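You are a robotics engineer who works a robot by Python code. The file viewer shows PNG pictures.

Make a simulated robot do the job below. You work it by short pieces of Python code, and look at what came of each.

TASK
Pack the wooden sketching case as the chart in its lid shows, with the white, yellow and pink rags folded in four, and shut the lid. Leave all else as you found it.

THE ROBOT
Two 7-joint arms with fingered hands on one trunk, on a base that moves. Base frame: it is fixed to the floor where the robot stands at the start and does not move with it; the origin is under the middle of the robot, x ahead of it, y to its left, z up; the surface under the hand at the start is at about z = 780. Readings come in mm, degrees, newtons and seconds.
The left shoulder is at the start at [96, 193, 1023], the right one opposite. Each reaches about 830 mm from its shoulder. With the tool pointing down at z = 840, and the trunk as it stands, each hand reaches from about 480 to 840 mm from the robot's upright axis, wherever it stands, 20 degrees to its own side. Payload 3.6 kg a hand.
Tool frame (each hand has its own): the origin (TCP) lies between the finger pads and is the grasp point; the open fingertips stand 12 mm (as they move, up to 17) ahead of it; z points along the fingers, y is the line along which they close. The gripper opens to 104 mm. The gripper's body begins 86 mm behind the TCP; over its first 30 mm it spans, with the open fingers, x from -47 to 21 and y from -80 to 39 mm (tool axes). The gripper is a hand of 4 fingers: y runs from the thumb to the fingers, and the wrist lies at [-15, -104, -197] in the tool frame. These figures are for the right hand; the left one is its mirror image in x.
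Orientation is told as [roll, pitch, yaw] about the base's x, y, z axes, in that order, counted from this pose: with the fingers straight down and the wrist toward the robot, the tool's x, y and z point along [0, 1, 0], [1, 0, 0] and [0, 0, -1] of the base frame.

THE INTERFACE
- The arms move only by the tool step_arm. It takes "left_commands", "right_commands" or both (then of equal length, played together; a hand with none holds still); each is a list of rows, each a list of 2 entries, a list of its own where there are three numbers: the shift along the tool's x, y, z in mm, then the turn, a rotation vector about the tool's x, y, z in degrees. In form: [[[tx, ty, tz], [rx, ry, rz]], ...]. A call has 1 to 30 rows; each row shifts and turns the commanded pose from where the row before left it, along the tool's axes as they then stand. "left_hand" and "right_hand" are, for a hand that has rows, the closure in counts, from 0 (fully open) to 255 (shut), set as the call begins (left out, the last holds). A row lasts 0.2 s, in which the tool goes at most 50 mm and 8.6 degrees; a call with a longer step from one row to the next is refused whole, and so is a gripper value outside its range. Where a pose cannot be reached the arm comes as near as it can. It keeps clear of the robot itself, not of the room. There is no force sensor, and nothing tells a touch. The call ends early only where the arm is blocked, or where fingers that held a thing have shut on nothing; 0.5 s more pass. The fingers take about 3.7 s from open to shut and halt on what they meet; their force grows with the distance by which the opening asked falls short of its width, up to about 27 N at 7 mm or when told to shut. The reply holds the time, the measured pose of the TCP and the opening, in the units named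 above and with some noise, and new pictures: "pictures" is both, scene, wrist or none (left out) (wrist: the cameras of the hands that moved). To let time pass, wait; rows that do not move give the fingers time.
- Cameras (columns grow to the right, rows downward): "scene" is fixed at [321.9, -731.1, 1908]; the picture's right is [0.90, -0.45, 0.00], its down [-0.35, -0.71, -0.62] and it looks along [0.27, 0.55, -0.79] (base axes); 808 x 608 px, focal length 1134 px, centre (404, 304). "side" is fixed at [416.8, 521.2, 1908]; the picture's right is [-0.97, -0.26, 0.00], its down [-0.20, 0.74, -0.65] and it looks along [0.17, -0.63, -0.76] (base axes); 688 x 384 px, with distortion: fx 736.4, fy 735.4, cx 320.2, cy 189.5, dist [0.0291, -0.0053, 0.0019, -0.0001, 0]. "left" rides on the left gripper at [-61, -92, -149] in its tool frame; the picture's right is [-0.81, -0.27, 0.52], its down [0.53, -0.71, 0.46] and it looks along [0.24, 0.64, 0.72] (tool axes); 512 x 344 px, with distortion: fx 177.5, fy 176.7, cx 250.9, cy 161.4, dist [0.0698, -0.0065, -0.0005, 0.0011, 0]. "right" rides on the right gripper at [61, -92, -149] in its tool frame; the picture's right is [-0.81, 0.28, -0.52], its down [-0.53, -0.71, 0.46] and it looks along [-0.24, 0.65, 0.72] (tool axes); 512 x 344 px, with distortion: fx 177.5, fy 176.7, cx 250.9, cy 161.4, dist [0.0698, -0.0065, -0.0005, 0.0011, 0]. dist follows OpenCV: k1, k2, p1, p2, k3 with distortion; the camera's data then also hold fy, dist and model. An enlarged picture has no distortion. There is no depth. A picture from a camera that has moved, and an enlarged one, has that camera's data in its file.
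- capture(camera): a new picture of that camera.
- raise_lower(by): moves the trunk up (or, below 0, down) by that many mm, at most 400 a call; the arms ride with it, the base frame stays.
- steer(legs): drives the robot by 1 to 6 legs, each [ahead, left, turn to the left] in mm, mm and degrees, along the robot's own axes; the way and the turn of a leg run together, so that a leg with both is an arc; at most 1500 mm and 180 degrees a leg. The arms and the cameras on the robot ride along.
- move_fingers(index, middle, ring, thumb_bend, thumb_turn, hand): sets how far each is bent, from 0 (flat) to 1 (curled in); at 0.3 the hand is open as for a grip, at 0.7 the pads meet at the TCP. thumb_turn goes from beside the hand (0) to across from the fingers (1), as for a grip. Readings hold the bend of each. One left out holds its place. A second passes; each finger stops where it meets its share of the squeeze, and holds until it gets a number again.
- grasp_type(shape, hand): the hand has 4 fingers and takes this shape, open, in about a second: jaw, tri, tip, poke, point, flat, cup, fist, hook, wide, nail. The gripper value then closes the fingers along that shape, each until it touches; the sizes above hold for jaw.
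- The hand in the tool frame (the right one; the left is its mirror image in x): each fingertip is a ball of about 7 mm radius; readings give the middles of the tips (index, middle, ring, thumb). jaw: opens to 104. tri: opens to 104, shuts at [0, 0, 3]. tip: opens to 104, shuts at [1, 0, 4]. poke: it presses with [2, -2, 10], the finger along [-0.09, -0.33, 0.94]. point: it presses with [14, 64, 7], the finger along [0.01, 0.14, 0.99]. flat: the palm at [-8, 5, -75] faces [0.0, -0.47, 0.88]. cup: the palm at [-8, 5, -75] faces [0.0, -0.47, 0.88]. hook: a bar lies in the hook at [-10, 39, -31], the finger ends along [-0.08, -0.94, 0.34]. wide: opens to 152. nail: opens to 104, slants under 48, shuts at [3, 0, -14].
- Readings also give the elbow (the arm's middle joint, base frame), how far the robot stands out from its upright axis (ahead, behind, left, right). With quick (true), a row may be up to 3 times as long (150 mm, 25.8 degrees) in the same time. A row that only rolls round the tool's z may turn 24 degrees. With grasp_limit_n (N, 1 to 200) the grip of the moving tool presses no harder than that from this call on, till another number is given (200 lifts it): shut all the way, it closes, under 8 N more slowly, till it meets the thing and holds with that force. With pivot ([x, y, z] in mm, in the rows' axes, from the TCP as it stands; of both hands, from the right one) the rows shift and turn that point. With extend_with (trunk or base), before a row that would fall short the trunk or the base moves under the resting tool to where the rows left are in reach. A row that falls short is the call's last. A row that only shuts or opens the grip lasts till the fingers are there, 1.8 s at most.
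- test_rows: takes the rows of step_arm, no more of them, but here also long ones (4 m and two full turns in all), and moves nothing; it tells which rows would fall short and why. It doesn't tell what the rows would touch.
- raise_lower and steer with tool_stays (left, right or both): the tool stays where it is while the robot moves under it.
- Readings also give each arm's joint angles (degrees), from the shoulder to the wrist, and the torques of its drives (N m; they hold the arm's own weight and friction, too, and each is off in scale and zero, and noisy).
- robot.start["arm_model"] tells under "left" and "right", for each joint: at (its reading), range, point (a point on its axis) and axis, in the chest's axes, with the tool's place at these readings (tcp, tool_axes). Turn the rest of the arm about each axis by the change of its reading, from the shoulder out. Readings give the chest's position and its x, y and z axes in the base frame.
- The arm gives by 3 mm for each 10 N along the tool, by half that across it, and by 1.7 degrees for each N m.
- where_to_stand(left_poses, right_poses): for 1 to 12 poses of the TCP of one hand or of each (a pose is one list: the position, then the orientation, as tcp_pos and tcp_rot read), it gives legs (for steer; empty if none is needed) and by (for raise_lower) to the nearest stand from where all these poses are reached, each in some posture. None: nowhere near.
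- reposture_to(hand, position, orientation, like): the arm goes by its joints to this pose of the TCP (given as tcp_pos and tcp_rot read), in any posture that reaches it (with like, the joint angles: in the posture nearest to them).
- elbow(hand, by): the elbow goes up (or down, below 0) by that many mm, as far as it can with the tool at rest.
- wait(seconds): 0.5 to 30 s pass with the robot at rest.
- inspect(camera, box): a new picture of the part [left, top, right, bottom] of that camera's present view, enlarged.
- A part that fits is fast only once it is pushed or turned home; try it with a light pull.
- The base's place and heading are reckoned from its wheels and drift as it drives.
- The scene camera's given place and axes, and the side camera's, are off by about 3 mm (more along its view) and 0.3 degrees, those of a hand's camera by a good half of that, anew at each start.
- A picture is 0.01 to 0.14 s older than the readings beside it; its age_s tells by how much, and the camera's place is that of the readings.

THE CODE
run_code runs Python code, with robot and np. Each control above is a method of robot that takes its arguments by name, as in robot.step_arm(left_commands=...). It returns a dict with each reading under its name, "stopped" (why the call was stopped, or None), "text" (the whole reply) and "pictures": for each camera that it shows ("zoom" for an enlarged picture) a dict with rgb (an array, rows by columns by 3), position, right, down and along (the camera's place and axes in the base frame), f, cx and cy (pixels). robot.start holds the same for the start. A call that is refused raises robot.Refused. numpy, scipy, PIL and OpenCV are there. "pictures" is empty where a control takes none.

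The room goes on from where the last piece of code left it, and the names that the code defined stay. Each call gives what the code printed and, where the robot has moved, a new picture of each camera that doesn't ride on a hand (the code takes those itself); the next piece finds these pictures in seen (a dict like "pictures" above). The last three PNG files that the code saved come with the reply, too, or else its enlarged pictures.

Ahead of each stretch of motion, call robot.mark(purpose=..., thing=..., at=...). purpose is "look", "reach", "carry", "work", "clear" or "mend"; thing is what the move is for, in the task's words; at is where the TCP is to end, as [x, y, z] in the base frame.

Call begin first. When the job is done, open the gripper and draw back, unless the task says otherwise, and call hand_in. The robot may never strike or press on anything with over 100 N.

Request:
begin()

```text
The code runs in /workdir/runs/start0.
time_s: 0.0
left_tcp_pos: [567.6, 151.0, 1059.9]
left_tcp_rot: [-0.1, 0.0, 0.0]
left_finger_gap: 103.7
left_shape: jaw
left_bend: [0.3, 0.3, 0.3, 0.3, 0.97]
left_fingertips: [[-6.0, 57.6, 3.3], [10.8, 59.4, 4.1], [28.1, 60.3, -0.6], [-0.2, -58.3, 1.6]]
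left_joint angles: [145.5, 41.7, -71.1, 98.5, 77.5, -98.3, 53.7]
left_joint torques: [15.11, -0.23, 5.45, -1.91, -0.3, 0.52, 0.21]
left_elbow: [331.0, 380.0, 1113.0]
right_tcp_pos: [394.1, -282.1, 1094.4]
right_tcp_rot: [0.0, 0.0, 0.0]
right_finger_gap: 103.7
right_shape: jaw
right_bend: [0.3, 0.3, 0.3, 0.3, 0.97]
right_fingertips: [[6.3, 57.9, 3.7], [-10.3, 58.8, 3.4], [-28.0, 58.2, -0.3], [-0.3, -59.6, 1.6]]
right_joint angles: [53.4, 118.9, 25.6, 120.9, 114.8, -78.6, 39.9]
right_joint torques: [2.72, 6.33, 4.3, -5.89, -0.49, 0.79, -0.03]
right_elbow: [75.0, -460.0, 1186.0]
trunk travel left (down, up): [-250.0, 286.0]
robot x, y, heading: [1.7, 0.6, -0.3]
stands out: [640.0, 290.0, 450.0, 540.0]
chest position: [79.9, 0.0, 1034.9]
chest axes: [[0.8014, 0.0, -0.5981], [0.0, 1.0, 0.0], [0.5981, 0.0, 0.8014]]
at 0 s; pictures: scene, side
```

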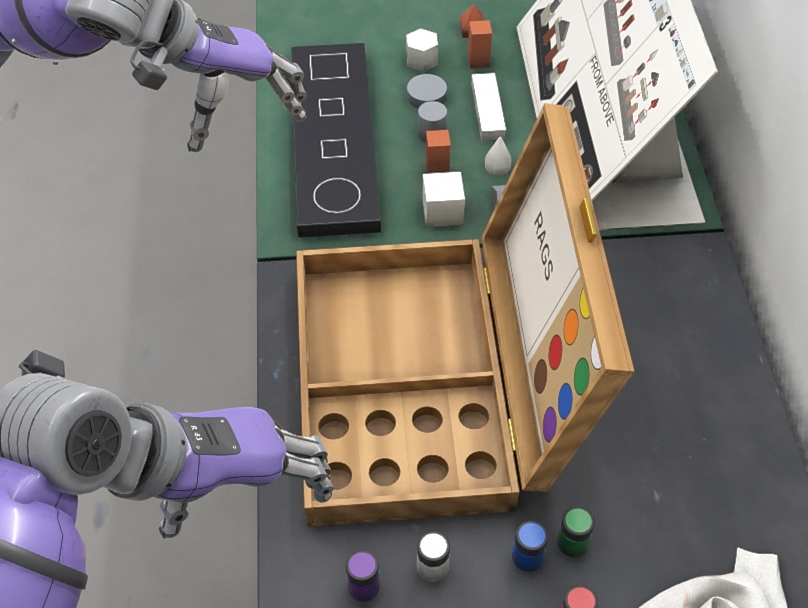

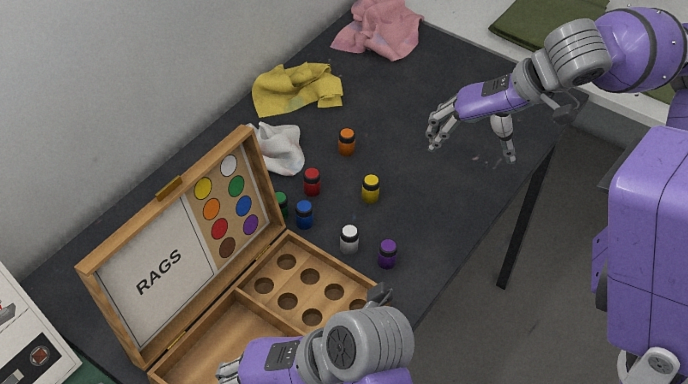

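```python
import numpy as np, cv2, json
from PIL import Image
print(robot.start.keys())
for k,v in robot.start.items():
    if k not in ('pictures','text'): print(k, v)
def save(p,name,scale=1):
    im=Image.fromarray(np.asarray(p['rgb']).astype(np.uint8))
    if scale!=1: im=im.resize((int(im.width*scale),int(im.height*scale)),Image.LANCZOS)
    im.save(name)
P={}
for c in ['scene','side','left','right']:
    r=robot.capture(camera=c)
    p=r['pictures'][c]; P[c]=p
    print(c,{k:v for k,v in p.items() if k!='rgb'})
save(P['side'],'side.png',2);save(P['left'],'left.png',2);save(P['right'],'right.png',2)
```

```text
dict_keys(['stopped', 'text', 'time_s', 'left_tcp_pos', 'left_tcp_rot', 'left_finger_gap', 'left_shape', 'left_bend', 'left_fingertips', 'left_joint angles', 'left_joint torques', 'left_elbow', 'right_tcp_pos', 'right_tcp_rot', 'right_finger_gap', 'right_shape', 'right_bend', 'right_fingertips', 'right_joint angles', 'right_joint torques', 'right_elbow', 'trunk travel left (down, up)', 'robot x, y, heading', 'stands out', 'chest position', 'chest axes', 'pictures', 'arm_model'])
stopped None
time_s 0.0
left_tcp_pos [567.6, 151.0, 1059.9]
left_tcp_rot [-0.1, 0.0, 0.0]
left_finger_gap 103.7
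left_shape jaw
left_bend [0.3, 0.3, 0.3, 0.3, 0.97]
left_fingertips [[-6.0, 57.6, 3.3], [10.8, 59.4, 4.1], [28.1, 60.3, -0.6], [-0.2, -58.3, 1.6]]
left_joint angles [145.5, 41.7, -71.1, 98.5, 77.5, -98.3, 53.7]
left_joint torques [15.11, -0.23, 5.45, -1.91, -0.3, 0.52, 0.21]
left_elbow [331.0, 380.0, 1113.0]
right_tcp_pos [394.1, -282.1, 1094.4]
right_tcp_rot [0.0, 0.0, 0.0]
right_finger_gap 103.7
right_shape jaw
right_bend [0.3, 0.3, 0.3, 0.3, 0.97]
right_fingertips [[6.3, 57.9, 3.7], [-10.3, 58.8, 3.4], [-28.0, 58.2, -0.3], [-0.3, -59.6, 1.6]]
right_joint angles [53.4, 118.9, 25.6, 120.9, 114.8, -78.6, 39.9]
right_joint torques [2.72, 6.33, 4.3, -5.89, -0.49, 0.79, -0.03]
right_elbow [75.0, -460.0, 1186.0]
trunk travel left (down, up) [-250.0, 286.0]
robot x, y, heading [1.7, 0.6, -0.3]
stands out [640.0, 290.0, 450.0, 540.0]
chest position [79.9, 0.0, 1034.9]
chest axes [[0.8014, 0.0, -0.5981], [0.0, 1.0, 0.0], [0.5981, 0.0, 0.8014]]
arm_model {'left': {'at': [145.52, 41.69, -71.05, 98.51, 77.49, -98.32, 53.72], 'range': [[-66.0, 170.0], [-23.0, 147.0], [-147.0, 147.0], [2.0, 144.0], [-164.0, 164.0], [-115.0, 115.0], [-172.0, 172.0]], 'point': [[20.0, 124.6, 0.0], [20.0, 192.6, 0.0], [59.6, 254.9, 57.6], [154.5, 379.5, 212.5], [169.3, 322.2, 289.0], [174.2, 166.1, 407.2], [227.0, 166.1, 391.8]], 'axis': [[0.0, -1.0, 0.0], [-0.8244, 0.0, 0.5661], [-0.4227, -0.6651, -0.6156], [0.9019, -0.2425, -0.3573], [-0.0249, 0.7969, -0.6035], [-0.2256, -0.5926, -0.7732], [-0.9601, 0.0004, 0.2798]], 'slides': [False, False, False, False, False, False, False], 'tcp': [375.9, 151.0, 311.6], 'tool_axes': [[0.0, 1.0, -0.0012], [0.8012, 0.0007, 0.5983], [0.5983, -0.001, -0.8012]]}, 'right': {'at': [53.43, 118.9, 25.63, 120.91, 114.79, -78.61, 39.88], 'range': [[-66.0, 170.0], [-23.0, 147.0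], [-147.0, 147.0], [2.0, 144.0], [-164.0, 164.0], [-115.0, 115.0], [-172.0, 172.0]], 'point': [[20.0, -124.6, 0.0], [20.0, -192.6, 0.0], [-16.3, -274.6, 26.9], [-94.3, -459.7, 117.5], [-63.7, -420.5, 200.4], [14.5, -297.3, 331.0], [67.3, -297.2, 315.7]], 'axis': [[0.0, -1.0, 0.0], [-0.5958, 0.0, -0.8031], [-0.3882, -0.8754, 0.288], [-0.8916, 0.4358, 0.1228], [0.3993, 0.629, 0.667], [0.1801, -0.7671, 0.6157], [0.9601, 0.0009, -0.2797]], 'slides': [False, False, False, False, False, False, False], 'tcp': [216.2, -282.1, 235.5], 'tool_axes': [[-0.001, 1.0, -0.0001], [0.8012, 0.0008, 0.5984], [0.5984, 0.0005, -0.8012]]}}
scene {'position': array([ 321.9, -731.1, 1908. ]), 'right': array([ 0.8956, -0.445 ,  0.    ]), 'down': array([-0.3507, -0.7058, -0.6155]), 'along': array([ 0.2738,  0.5512, -0.7882]), 'f': 1134.5, 'cx': 404.0, 'cy': 304.0, 'age_s': 0.119}
side {'position': array([ 416.8,  521.2, 1908. ]), 'right': array([-0.9662, -0.2578,  0.    ]), 'down': array([-0.1964,  0.7359, -0.648 ]), 'along': array([ 0.1671, -0.6261, -0.7616]), 'f': 736.4, 'cx': 320.2, 'cy': 189.5, 'fy': 735.4, 'dist': array([ 0.0291, -0.0053,  0.0019, -0.0001,  0.    ]), 'model': 'radial', 'age_s': 0.091}
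left {'position': array([ 476.2,   91.3, 1209.5]), 'right': array([-0.2743, -0.8117, -0.5157]), 'down': array([-0.716 ,  0.5303, -0.4539]), 'along': array([ 0.6419,  0.2448, -0.7266]), 'f': 177.5, 'cx': 250.9, 'cy': 161.4, 'fy': 176.7, 'dist': array([ 0.0698, -0.0065, -0.0005,  0.0011,  0.    ]), 'model': 'radial', 'age_s': 0.112}
right {'position': array([ 303.5, -219.7, 1243.5]), 'right': array([ 0.2785, -0.8099,  0.5162]), 'down': array([-0.713 , -0.5345, -0.4538]), 'along': array([ 0.6434, -0.2417, -0.7264]), 'f': 177.5, 'cx': 250.9, 'cy': 161.4, 'fy': 176.7, 'dist': array([ 0.0698, -0.0065, -0.0005,  0.0011,  0.    ]), 'model': 'radial', 'age_s': 0.11}
at 0 s; pictures: side.png, left.png, right.png
```

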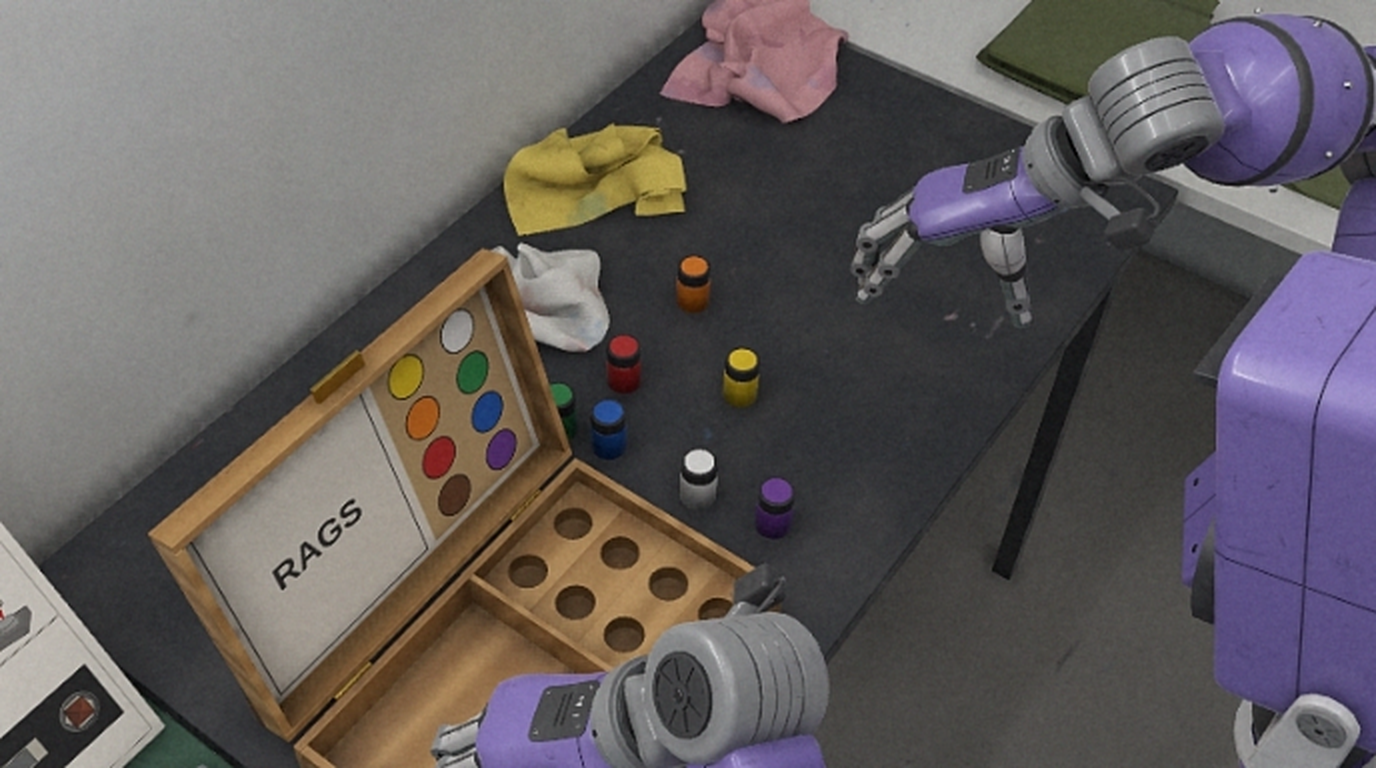

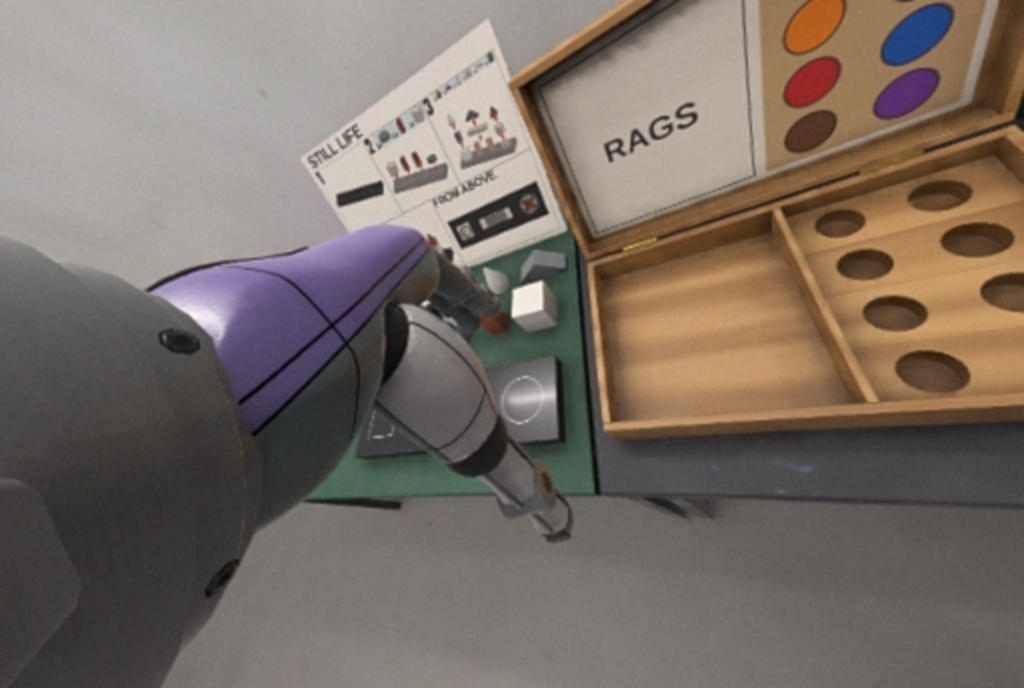

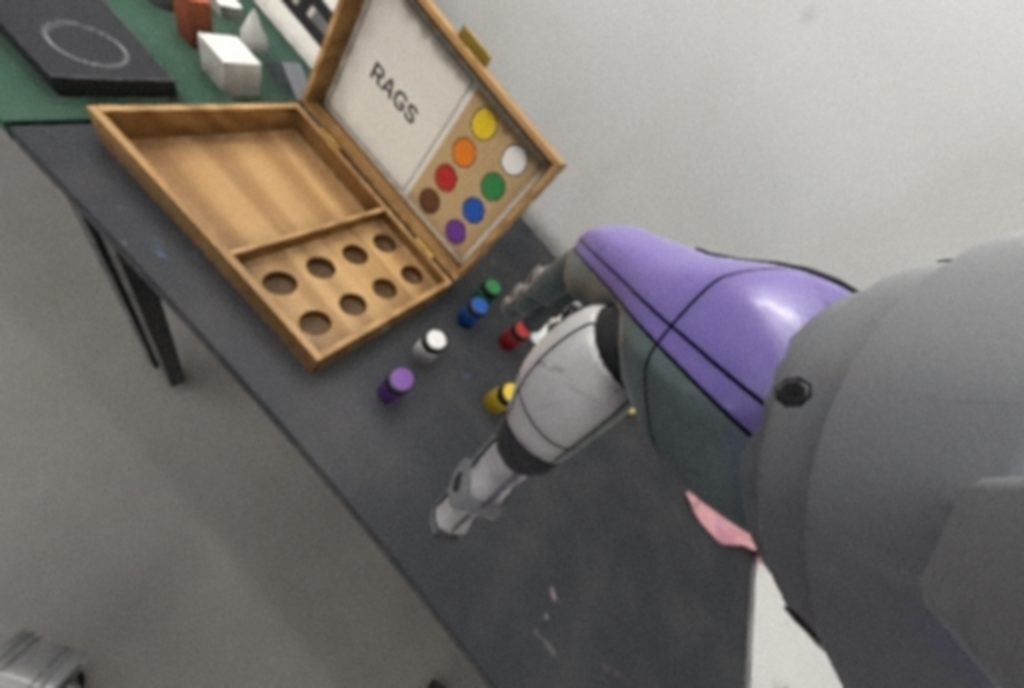

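```python
Z={}
def insp(cam,box,name):
    r=robot.inspect(camera=cam,box=box)
    p=r['pictures']['zoom']; Z[name]=p
    save(p,name+'.png')
    print(name,np.asarray(p['rgb']).shape,{k:v for k,v in p.items() if k!='rgb'})
    return p
insp('side',[230,0,430,180],'z1');insp('side',[60,110,300,350],'z2');insp('scene',[560,480,808,608],'z3')
```

```text
z1 (382, 688, 3) {'position': array([ 416.8,  521.2, 1908. ]), 'right': array([-0.9662, -0.2578,  0.    ]), 'down': array([-0.1964,  0.7359, -0.648 ]), 'along': array([ 0.1671, -0.6261, -0.7616]), 'f': 1562.3, 'cx': 323.1, 'cy': 402.3, 'age_s': 0.091}
z2 (382, 688, 3) {'position': array([ 416.8,  521.2, 1908. ]), 'right': array([-0.9662, -0.2578,  0.    ]), 'down': array([-0.1964,  0.7359, -0.648 ]), 'along': array([ 0.1671, -0.6261, -0.7616]), 'f': 1173.2, 'cx': 566.5, 'cy': 126.7, 'age_s': 0.091}
z3 (608, 808, 3) {'position': array([ 321.9, -731.1, 1908. ]), 'right': array([ 0.8956, -0.445 ,  0.    ]), 'down': array([-0.3507, -0.7058, -0.6155]), 'along': array([ 0.2738,  0.5512, -0.7882]), 'f': 3696.4, 'cx': -508.3, 'cy': -382.5, 'age_s': 0.119}
at 0 s; pictures: z1.png, z2.png, z3.png
```

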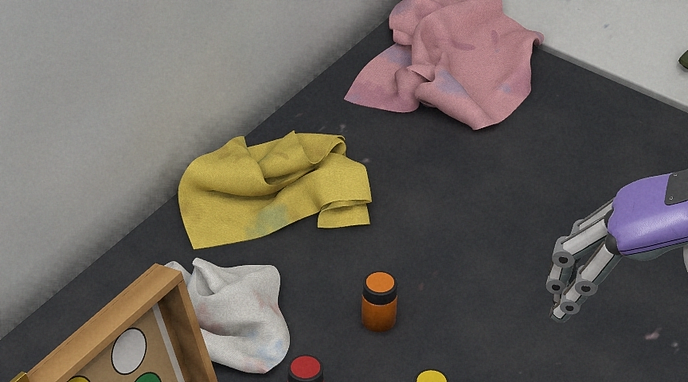

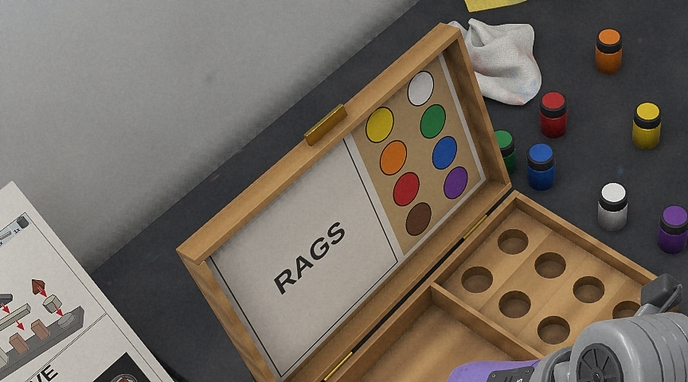

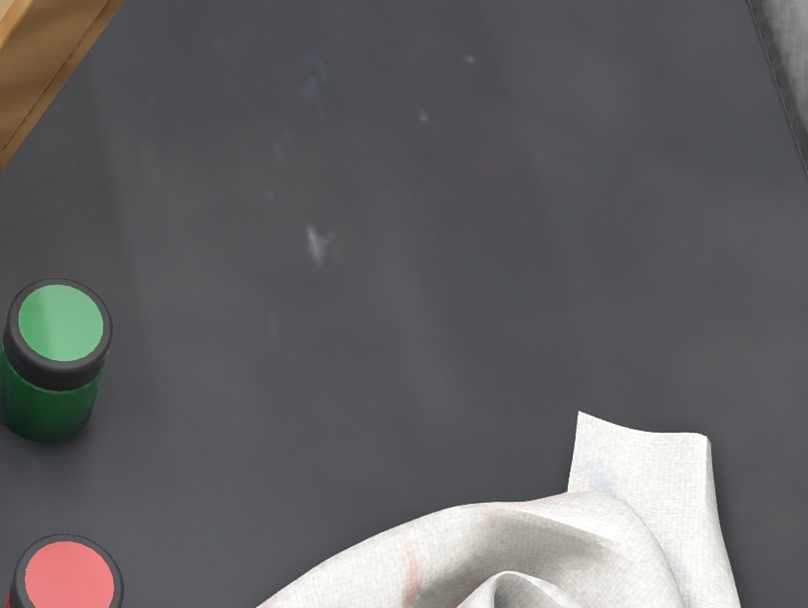

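```python
def Kd(p):
    K=np.array([[p['f'],0,p['cx']],[0,p.get('fy',p['f']),p['cy']],[0,0,1.]])
    d=np.array(p.get('dist',np.zeros(5)),float) if p.get('dist') is not None else np.zeros(5)
    return K,d
def Rc(p):
    R=np.array([p['right'],p['down'],p['along']],float)
    U,S,Vt=np.linalg.svd(R); return U@Vt
def proj(p,X):
    X=np.asarray(X,float); sh=X.shape[:-1]
    Xc=(X.reshape(-1,3)-np.array(p['position']))@Rc(p).T
    K,d=Kd(p)
    x=Xc[:,0]/Xc[:,2];y=Xc[:,1]/Xc[:,2];r2=x*x+y*y
    k=1+d[0]*r2+d[1]*r2**2+d[4]*r2**3
    xd=x*k+2*d[2]*x*y+d[3]*(r2+2*x*x); yd=y*k+d[2]*(r2+2*y*y)+2*d[3]*x*y
    uv=np.stack([K[0,0]*xd+K[0,2],K[1,1]*yd+K[1,2]],1)
    uv[(Xc[:,2]<=1)|(r2>5)]=-1e4
    return uv.reshape(sh+(2,))
def ray(p,uv):
    K,d=Kd(p)
    n=cv2.undistortPointsIter(np.array([[uv]],float),K,d,None,None,(cv2.TERM_CRITERIA_COUNT|cv2.TERM_CRITERIA_EPS,100,1e-9))[0,0]
    v=Rc(p).T@np.array([n[0],n[1],1]); return np.array(p['position'],float),v/np.linalg.norm(v)
def onz(p,uv,z):
    o,v=ray(p,uv); return o+v*(z-o[2])/v[2]
def tri(*obs):
    A=np.zeros((3,3));b=np.zeros(3);rs=[]
    for p,uv in obs:
        o,v=ray(p,uv);M=np.eye(3)-np.outer(v,v);A+=M;b+=M@o;rs.append((o,M))
    X=np.linalg.solve(A,b)
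    return X,[round(float(np.linalg.norm(M@(X-o))),1) for o,M in rs]
def topmap(p,xr,yr,z,s=1.0,grid=100,name=None):
    # picture: up=+x, left=+y
    xs=np.arange(xr[1],xr[0],-1/s);ys=np.arange(yr[1],yr[0],-1/s)
    Y,X=np.meshgrid(ys,xs)
    uv=proj(p,np.stack([X,Y,np.full_like(X,z)],-1)).astype(np.float32)
    im=cv2.remap(np.asarray(p['rgb']).astype(np.uint8),uv[...,0],uv[...,1],cv2.INTER_CUBIC)
    im=np.ascontiguousarray(im)
    if grid:
        ov=im.copy()
        for x in np.arange(np.ceil(xr[0]/grid)*grid,xr[1],grid):
            r=int(round((xr[1]-x)*s));cv2.line(ov,(0,r),(im.shape[1],r),(0,255,255),1)
        for y in np.arange(np.ceil(yr[0]/grid)*grid,yr[1],grid):
            c=int(round((yr[1]-y)*s));cv2.line(ov,(c,0),(c,im.shape[0]),(0,255,255),1)
        im=cv2.addWeighted(ov,0.3,im,0.7,0)
        for x in np.arange(np.ceil(xr[0]/grid)*grid,xr[1],grid):
            r=int(round((xr[1]-x)*s));cv2.putText(im,str(int(x)),(2,r-2),0,0.4,(0,255,255),1)
        for y in np.arange(np.ceil(yr[0]/grid)*grid,yr[1],grid):
            c=int(round((yr[1]-y)*s));cv2.putText(im,str(int(y)),(c+2,12),0,0.4,(0,255,255),1)
    if name: Image.fromarray(im).save(name)
    return im
topmap(P['side'],(100,1200),(-1200,400),780,0.8,name='m1.png')
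topmap(P['scene'],(100,1200),(-1200,400),780,0.8,name='m2.png')
topmap(P['right'],(100,1200),(-1200,400),780,0.8,name='m3.png')
```

```text
at 0 s; pictures: m1.png, m2.png, m3.png
```

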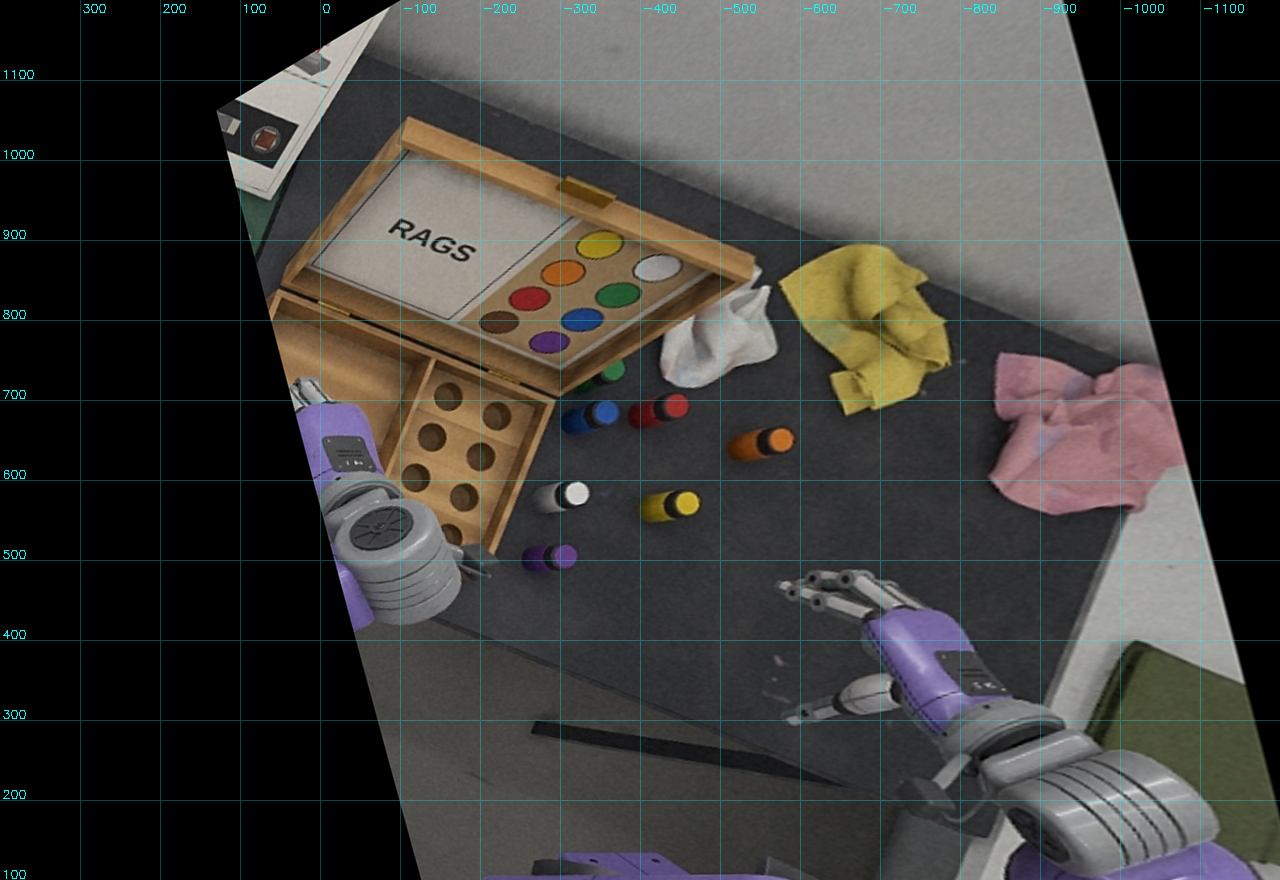

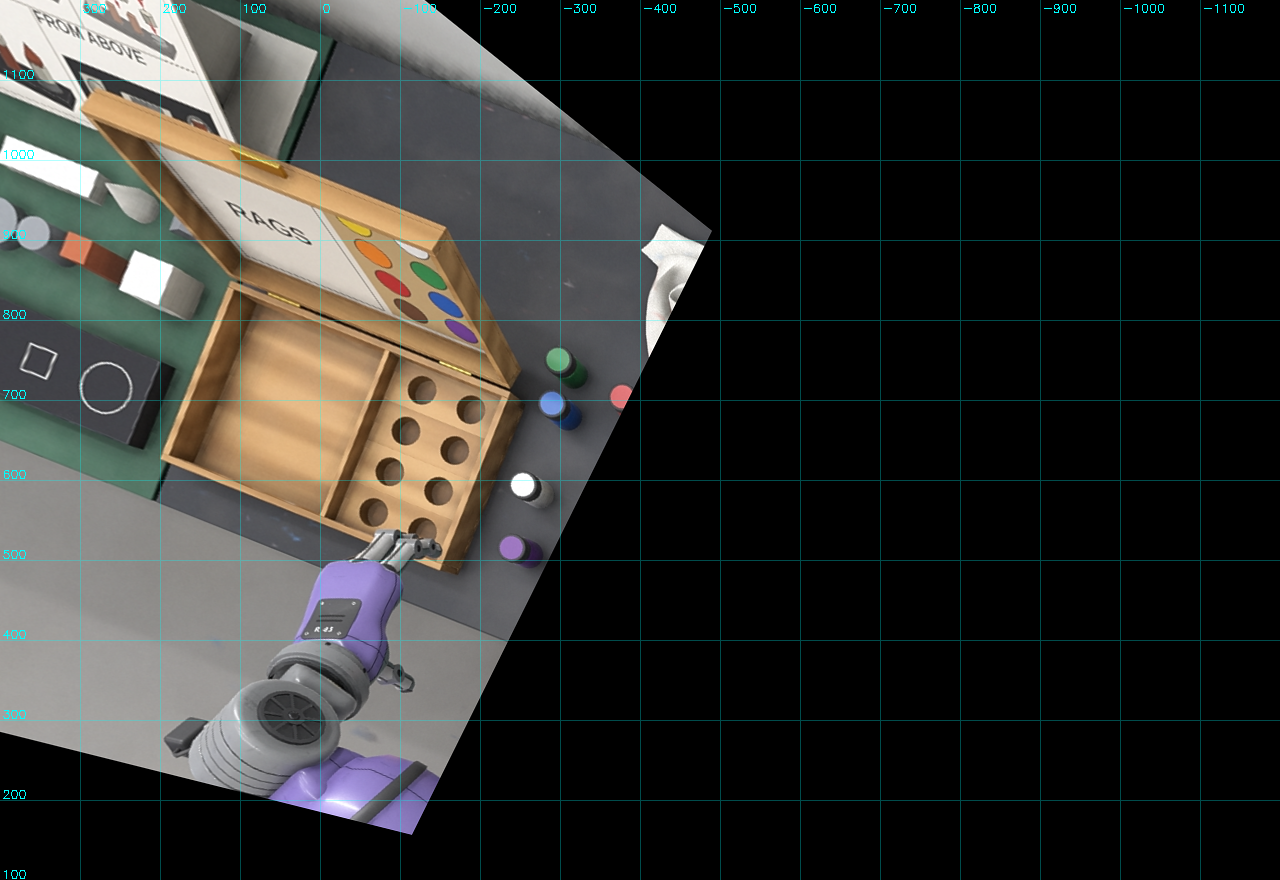

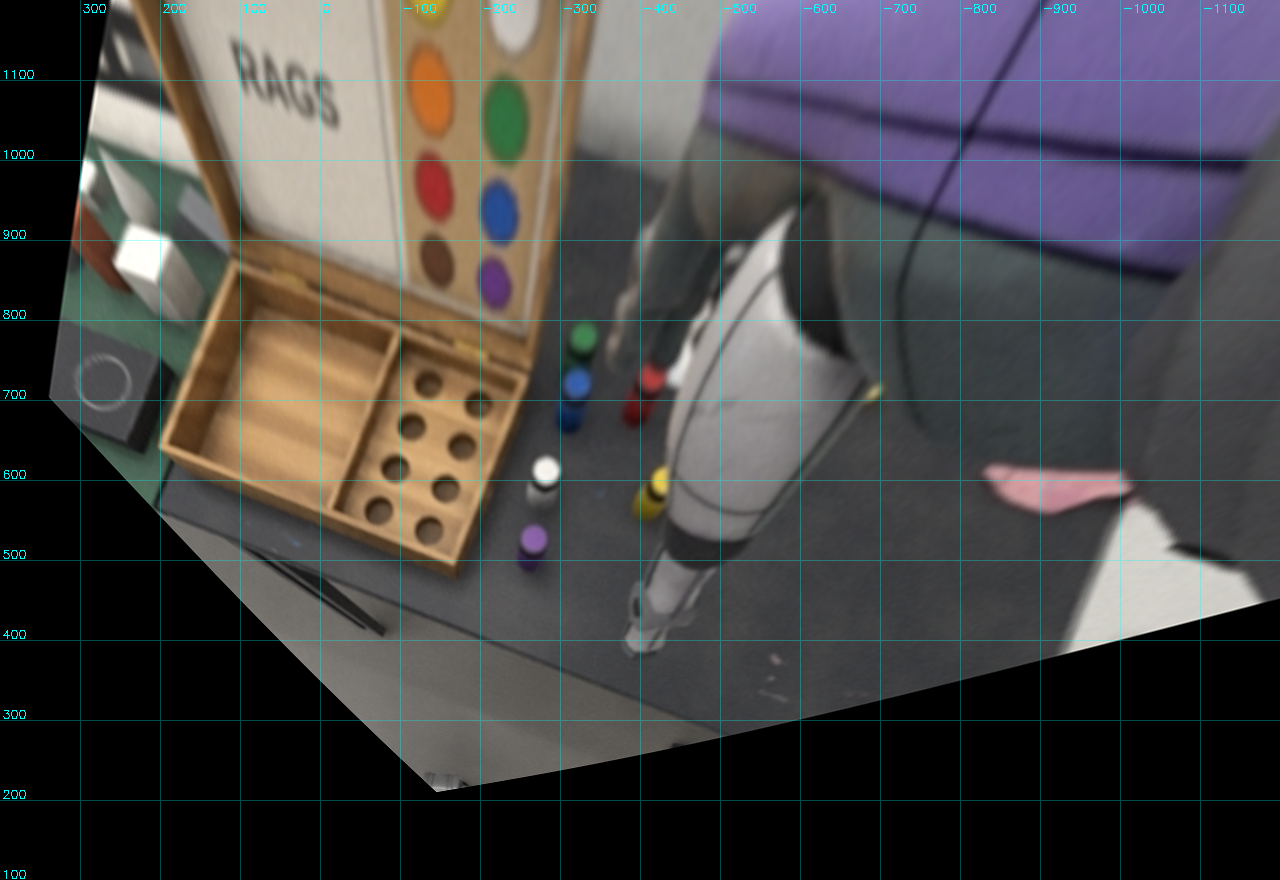

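```python
insp('side',[170,140,290,280],'z1');insp('scene',[470,90,650,500],'z2');insp('scene',[290,370,630,608],'z3')
```

```text
z1 (382, 688, 3) {'position': array([ 416.8,  521.2, 1908. ]), 'right': array([-0.9662, -0.2578,  0.    ]), 'down': array([-0.1964,  0.7359, -0.648 ]), 'along': array([ 0.1671, -0.6261, -0.7616]), 'f': 2008.4, 'cx': 589.7, 'cy': 135.2, 'age_s': 0.091}
z2 (608, 808, 3) {'position': array([ 321.9, -731.1, 1908. ]), 'right': array([ 0.8956, -0.445 ,  0.    ]), 'down': array([-0.3507, -0.7058, -0.6155]), 'along': array([ 0.2738,  0.5512, -0.7882]), 'f': 1682.4, 'cx': 208.9, 'cy': 317.3, 'age_s': 0.119}
z3 (608, 808, 3) {'position': array([ 321.9, -731.1, 1908. ]), 'right': array([ 0.8956, -0.445 ,  0.    ]), 'down': array([-0.3507, -0.7058, -0.6155]), 'along': array([ 0.2738,  0.5512, -0.7882]), 'f': 2696.2, 'cx': 270.9, 'cy': -114.4, 'age_s': 0.119}
at 0 s; pictures: z1.png, z2.png, z3.png
```

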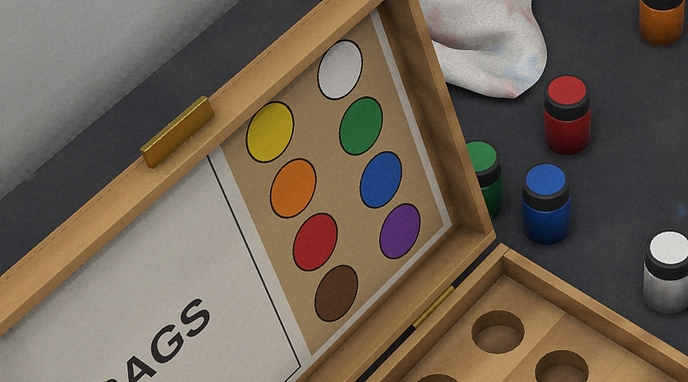

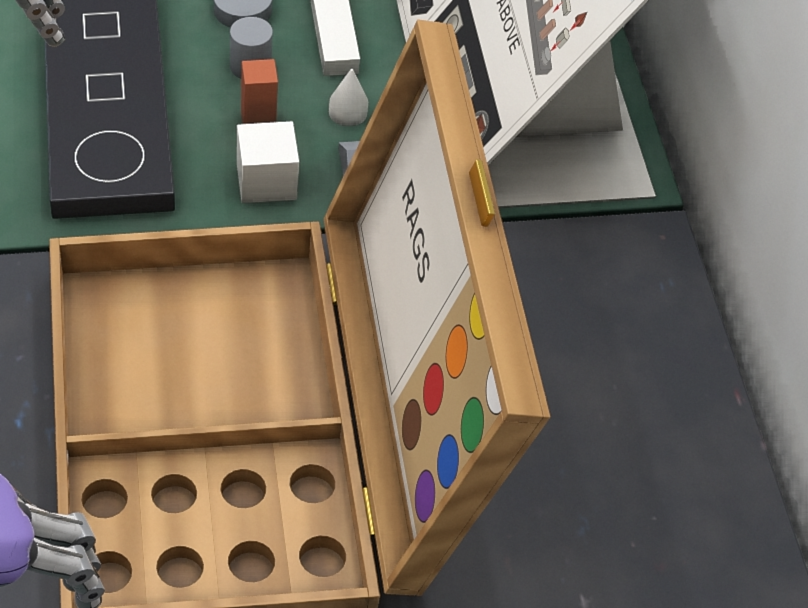

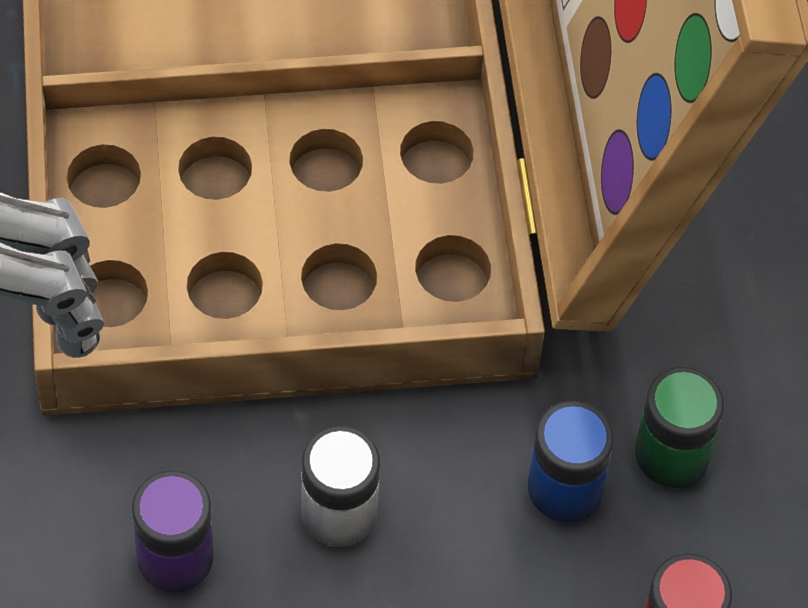

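```python
insp('side',[230,120,410,340],'s1');insp('side',[320,0,435,64],'s2');insp('side',[240,55,355,119],'s3')
```

```text
s1 (382, 688, 3) {'position': array([ 416.8,  521.2, 1908. ]), 'right': array([-0.9662, -0.2578,  0.    ]), 'down': array([-0.1964,  0.7359, -0.648 ]), 'along': array([ 0.1671, -0.6261, -0.7616]), 'f': 1279.9, 'cx': 344.2, 'cy': 120.9, 'age_s': 0.091}
s2 (382, 688, 3) {'position': array([ 416.8,  521.2, 1908. ]), 'right': array([-0.9662, -0.2578,  0.    ]), 'down': array([-0.1964,  0.7359, -0.648 ]), 'along': array([ 0.1671, -0.6261, -0.7616]), 'f': 4395.0, 'cx': 2.2, 'cy': 1131.8, 'age_s': 0.091}
s3 (382, 688, 3) {'position': array([ 416.8,  521.2, 1908. ]), 'right': array([-0.9662, -0.2578,  0.    ]), 'down': array([-0.1964,  0.7359, -0.648 ]), 'along': array([ 0.1671, -0.6261, -0.7616]), 'f': 4395.0, 'cx': 479.3, 'cy': 803.6, 'age_s': 0.091}
at 0 s; pictures: s1.png, s2.png, s3.png
```

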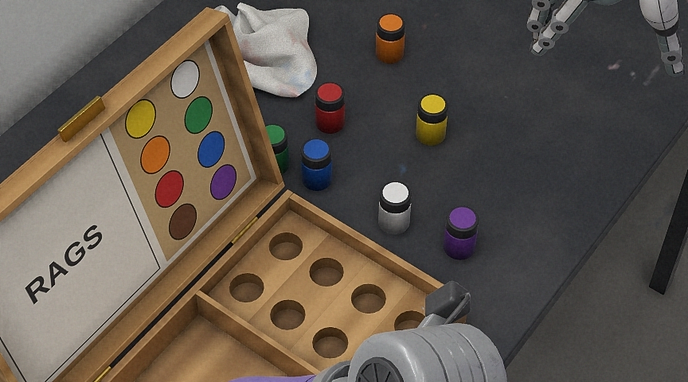

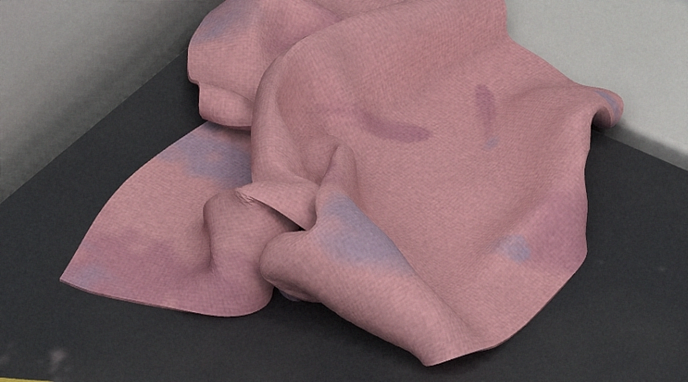

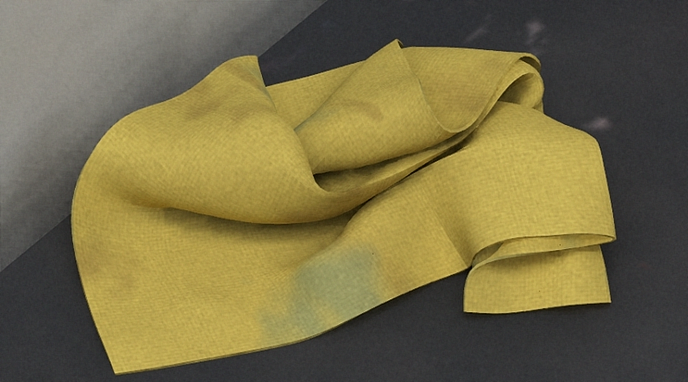

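```python
s1=Z['s1'];z3=Z['z3'];z2=Z['z2'];z1=Z['z1']
pairs={'purple':((171,504),(463,218)),'white':((340.5,460),(395.5,193)),'blue':((575,434),(316.5,150)),'green':((685,400),(274.5,135)),'red':((692,589),(330,93))}
for k,(a,b) in pairs.items(): print(k,tri((z3,a),(s1,b)))
H={'L4':((436.5,152),(246.5,287.5)),'L3':((326,160),(287.5,314)),'L2':((215.5,168),(330,342.5)),'R4':((452.5,268),(286,246)),'R3':((338.5,276.5),(326.5,272)),'R2':((224.5,285),(368.5,298.5))}
for k,(a,b) in H.items(): print(k,tri((z3,a),(s1,b)))
print('rim far right',tri((z3,(543,333)),(s1,(288,190))))
print('lid top right outer', tri((z2,(549,416)),(s1,(213,8))))
print('lid top right inner', tri((z2,(508,416)),(s1,(231,14))))
```

```text
purple (array([ 502.82248096, -263.72556152,  837.83432612]), [3.5, 3.5])
white (array([ 577.4030751 , -277.67141334,  837.35839708]), [3.2, 3.2])
blue (array([ 673.64493105, -312.33916904,  837.66989717]), [3.7, 3.7])
green (array([ 723.88884847, -320.2207589 ,  838.84437732]), [4.4, 4.4])
red (array([ 681.41153347, -395.44993316,  837.65323841]), [3.8, 3.8])
L4 (array([ 699.69530469, -143.20600722,  808.52457276]), [3.0, 3.0])
L3 (array([ 650.26755018, -123.66308698,  808.7439386 ]), [2.9, 2.9])
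L2 (array([ 600.92885739, -103.62091352,  807.90295587]), [3.1, 3.1])
R4 (array([ 675.68480593, -202.46676245,  808.69010418]), [3.2, 3.2])
R3 (array([ 626.35389226, -182.48695973,  808.0722958 ]), [3.1, 3.1])
R2 (array([ 576.97001323, -162.74644751,  807.7969819 ]), [3.2, 3.2])
rim far right (array([ 689.704114  , -259.23125603,  828.15253916]), [3.2, 3.2])
lid top right outer (array([ 769.10335097, -293.49997495, 1047.28544328]), [5.6, 5.6])
lid top right inner (array([ 745.99285646, -284.51418203, 1052.29663783]), [3.7, 3.7])
at 0 s; pictures: none, as the robot has not moved
```

```python
import time
from scipy.spatial.transform import Rotation as Rot
from scipy import ndimage as ndi
SZ={'scene':(808,608),'side':(688,384),'left':(512,344),'right':(512,344)}
def cap(cam):
    p=robot.capture(camera=cam)['pictures'][cam]; p['cam']=cam; return p
def zoomat(cam,X,zoom=6,base=None):
    p=base if base is not None else cap(cam)
    u,v=proj(p,np.array(X,float)); W,Hh=SZ[cam]; w,h=W/zoom/2,Hh/zoom/2
    u=min(max(u,w),W-w);v=min(max(v,h),Hh-h)
    q=robot.inspect(camera=cam,box=[int(round(u-w)),int(round(v-h)),int(round(u+w)),int(round(v+h))])['pictures']['zoom']; q['cam']=cam
    return q
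def montage(ims,name,cols=2,cell=(640,430)):
    rows=(len(ims)+cols-1)//cols
    M=Image.new('RGB',(cell[0]*cols,cell[1]*rows))
    for i,a in enumerate(ims):
        a=a['rgb'] if isinstance(a,dict) else a
        im=Image.fromarray(np.asarray(a).astype(np.uint8)); s=min(cell[0]/im.width,cell[1]/im.height)
        if abs(s-1)>1e-3: im=im.resize((int(im.width*s),int(im.height*s)),Image.LANCZOS)
        M.paste(im,((i%cols)*cell[0],(i//cols)*cell[1]))
    M.save(name)
t=time.time()
for c in P: P[c]['cam']=c
a=zoomat('right',[620,-290,820],4,P['right']);b=zoomat('right',[620,-150,808],4,P['right']);c_=zoomat('left',[620,-150,808],3,P['left']);d=zoomat('right',[720,-200,950],3,P['right'])
print(time.time()-t)
montage([a,b,c_,d],'m1.png')
```

```text
1.2096524238586426
at 0 s; pictures: m1.png
```

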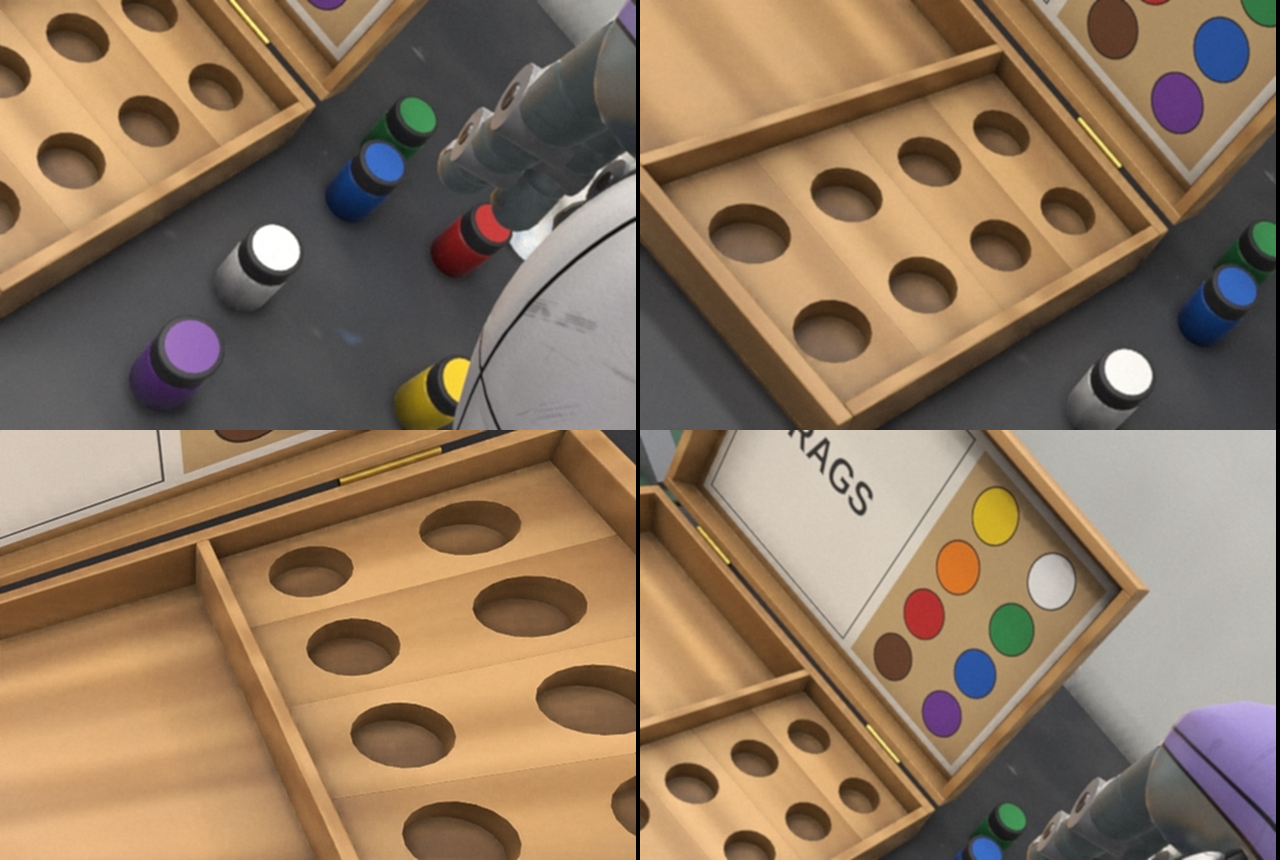

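```python
from scipy.optimize import least_squares
def sample(p,X,gray=False):
    uv=proj(p,X).astype(np.float32)
    im=np.asarray(p['rgb']).astype(np.float32)
    return cv2.remap(im,uv[...,0],uv[...,1],cv2.INTER_LINEAR,borderMode=cv2.BORDER_CONSTANT,borderValue=(np.nan,)*3)
def fitcircle(p,X,r,mode,e1=(1,0,0),e2=(0,1,0),search=10,dbg=None):
    # mode: +1 dark inside/bright outside, -1 bright inside
    X=np.array(X,float);e1=np.array(e1,float);e2=np.array(e2,float)
    th=np.linspace(0,2*np.pi,90,endpoint=False);cs=np.stack([np.cos(th),np.sin(th)],1)
    s=4;n=int((r+search+5)*s);g=np.arange(-n,n+1)/s
    A,B=np.meshgrid(g,g,indexing='ij')
    im=sample(p,X+A[...,None]*e1+B[...,None]*e2)
    val=np.log(np.nan_to_num(im.max(-1),nan=100)+15); val=ndi.gaussian_filter(val,1.0)
    def f(pts): return ndi.map_coordinates(val,[pts[...,0]*s+n,pts[...,1]*s+n],order=1,mode='nearest')
    cg=np.arange(-search,search+.01,.5);C=np.stack(np.meshgrid(cg,cg,indexing='ij'),-1)
    sc=np.clip(mode*(f(C[:,:,None,:]+cs*(r+1.2))-f(C[:,:,None,:]+cs*(r-1.2))),-.3,.3).mean(-1)
    i,j=np.unravel_index(sc.argmax(),sc.shape);c=C[i,j].copy();rr=r
    for it in range(2):
        d=np.arange(-1.8,1.81,.1)
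        prof=f(c+cs[:,None,:]*(rr+d)[None,:,None]);prof=np.exp(prof);gr=mode*np.gradient(prof,axis=1)
        k=gr.argmax(1);w=gr.max(1);pts=c+cs*(rr+d[k])[:,None];ok=w>0.25*np.median(w)
        res=least_squares(lambda q:np.linalg.norm(pts[ok]-q[:2],axis=1)-q[2],[c[0],c[1],rr],loss='cauchy',f_scale=.15)
        c=res.x[:2];rr=res.x[2]
    q=np.mean(np.abs(res.fun)<.35)*ok.mean()
    if dbg is not None:
        o=np.ascontiguousarray(np.nan_to_num(im).astype(np.uint8))
        for t_ in range(0,90,3):
            a_=c+cs[t_]*rr;cv2.circle(o,(int(round(a_[1]*s+n)),int(round(a_[0]*s+n))),1,(0,255,0),-1)
        dbg.append(o[::-1,::-1])
    return X+c[0]*e1+c[1]*e2,rr,q
ang=np.radians(-22.0);U=np.array([np.cos(ang),np.sin(ang),0]);V=np.array([-np.sin(ang),np.cos(ang),0])
feat={}
for i in range(4):
    feat['L%d'%(i+1)]=(np.array([699.7,-143.2,808.3])-U*53.3*(3-i),17.5,1)
    feat['R%d'%(i+1)]=(np.array([675.7,-202.5,808.3])-U*53.3*(3-i),17.5,1)
for k,X in {'purple':[502.8,-263.7],'white':[577.4,-277.7],'blue':[673.6,-312.3],'green':[723.9,-320.2],'red':[681.4,-395.4]}.items(): feat[k]=(np.array(X+[837.7]),13.3,-1)
feat['yellow']=(onz(s1,(432,104),837.7),13.3,-1);feat['orange']=(onz(s1,(391,23),837.7),13.3,-1)
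obs=[];dbg=[]
for k,(X,r,m) in feat.items():
    for c in ['scene','side','left','right']:
        u,v=proj(P[c],X)
        if not(5<u<SZ[c][0]-5 and 5<v<SZ[c][1]-5): continue
        q=zoomat(c,X,6 if c!='left' else 4,P[c]);d_=[]
        Y,rr,ql=fitcircle(q,X,r,m,dbg=d_)
        print(k,c,Y.round(1),round(rr,2),round(ql,2))
        if ql>0.6: obs.append((k,c,Y,rr));dbg+=d_
montage(dbg,'m1.png',cols=9,cell=(140,140))
```

```text
L1 scene [554.3 -83.8 808.3] 17.69 1.0
L1 side [544.  -83.7 808.3] 16.46 0.36
L1 left [548.3 -84.1 808.3] 17.59 1.0
L1 right [546.  -83.2 808.3] 17.5 1.0
R1 scene [ 530.5 -143.2  808.3] 17.73 0.63
R1 side [ 524.2 -141.7  808.3] 17.89 0.53
R1 right [ 522.8 -142.1  808.3] 17.47 1.0
L2 scene [ 603.9 -103.5  808.3] 17.7 1.0
L2 side [ 597.7 -102.7  808.3] 17.66 1.0
L2 left [ 597.6 -103.7  808.3] 17.57 1.0
L2 right [ 595.2 -102.7  808.3] 17.44 1.0
R2 scene [ 580.2 -162.8  808.3] 17.69 1.0
R2 side [ 573.9 -161.7  808.3] 17.65 1.0
R2 right [ 571.9 -161.6  808.3] 17.46 1.0
L3 scene [ 653.4 -123.2  808.3] 17.7 1.0
L3 side [ 647.2 -122.5  808.3] 17.67 1.0
L3 left [ 647.  -123.3  808.3] 17.56 1.0
L3 right [ 644.3 -122.2  808.3] 17.41 1.0
R3 scene [ 629.8 -182.5  808.3] 17.71 1.0
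R3 side [ 623.4 -181.6  808.3] 17.66 1.0
R3 left [ 623.5 -182.4  808.3] 17.56 1.0
R3 right [ 620.9 -181.   808.3] 17.43 1.0
L4 scene [ 703.1 -142.8  808.3] 17.7 1.0
L4 side [ 696.7 -142.5  808.3] 17.66 1.0
L4 left [ 696.4 -143.   808.3] 17.55 1.0
L4 right [ 693.6 -141.7  808.3] 17.38 1.0
R4 scene [ 679.4 -202.2  808.3] 17.72 1.0
R4 side [ 672.8 -201.5  808.3] 17.65 1.0
R4 left [ 672.8 -202.   808.3] 17.57 1.0
R4 right [ 670.1 -200.5  808.3] 17.39 1.0
purple scene [ 506.3 -264.3  837.7] 13.4 1.0
purple side [ 499.9 -263.5  837.7] 13.37 1.0
purple right [ 499.2 -262.7  837.7] 13.38 1.0
white scene [ 580.9 -277.7  837.7] 13.44 1.0
white side [ 574.4 -277.3  837.7] 13.41 1.0
white right [ 573.3 -275.8  837.7] 13.49 1.0
blue scene [ 677.5 -312.4  837.7] 13.43 1.0
blue side [ 670.8 -312.4  837.7] 13.38 1.0
blue right [ 668.8 -310.3  837.7] 13.43 1.0
green scene [ 729.4 -319.6  837.7] 13.42 1.0
green side [ 722.5 -319.8  837.7] 13.35 0.63
green right [ 720.4 -317.2  837.7] 13.43 1.0
red scene [ 685.3 -395.7  837.7] 13.44 0.7
red side [ 678.4 -395.4  837.7] 13.38 1.0
red right [ 676.9 -392.8  837.7] 13.49 0.72
yellow side [ 562.8 -408.   837.7] 13.4 1.0
yellow right [ 562.1 -406.1  837.7] 13.5 0.57
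orange side [ 637.9 -519.5  837.7] 13.38 1.0
orange right [ 642.1 -510.8  837.7] 13.23 0.29
at 0 s; pictures: m1.png
```

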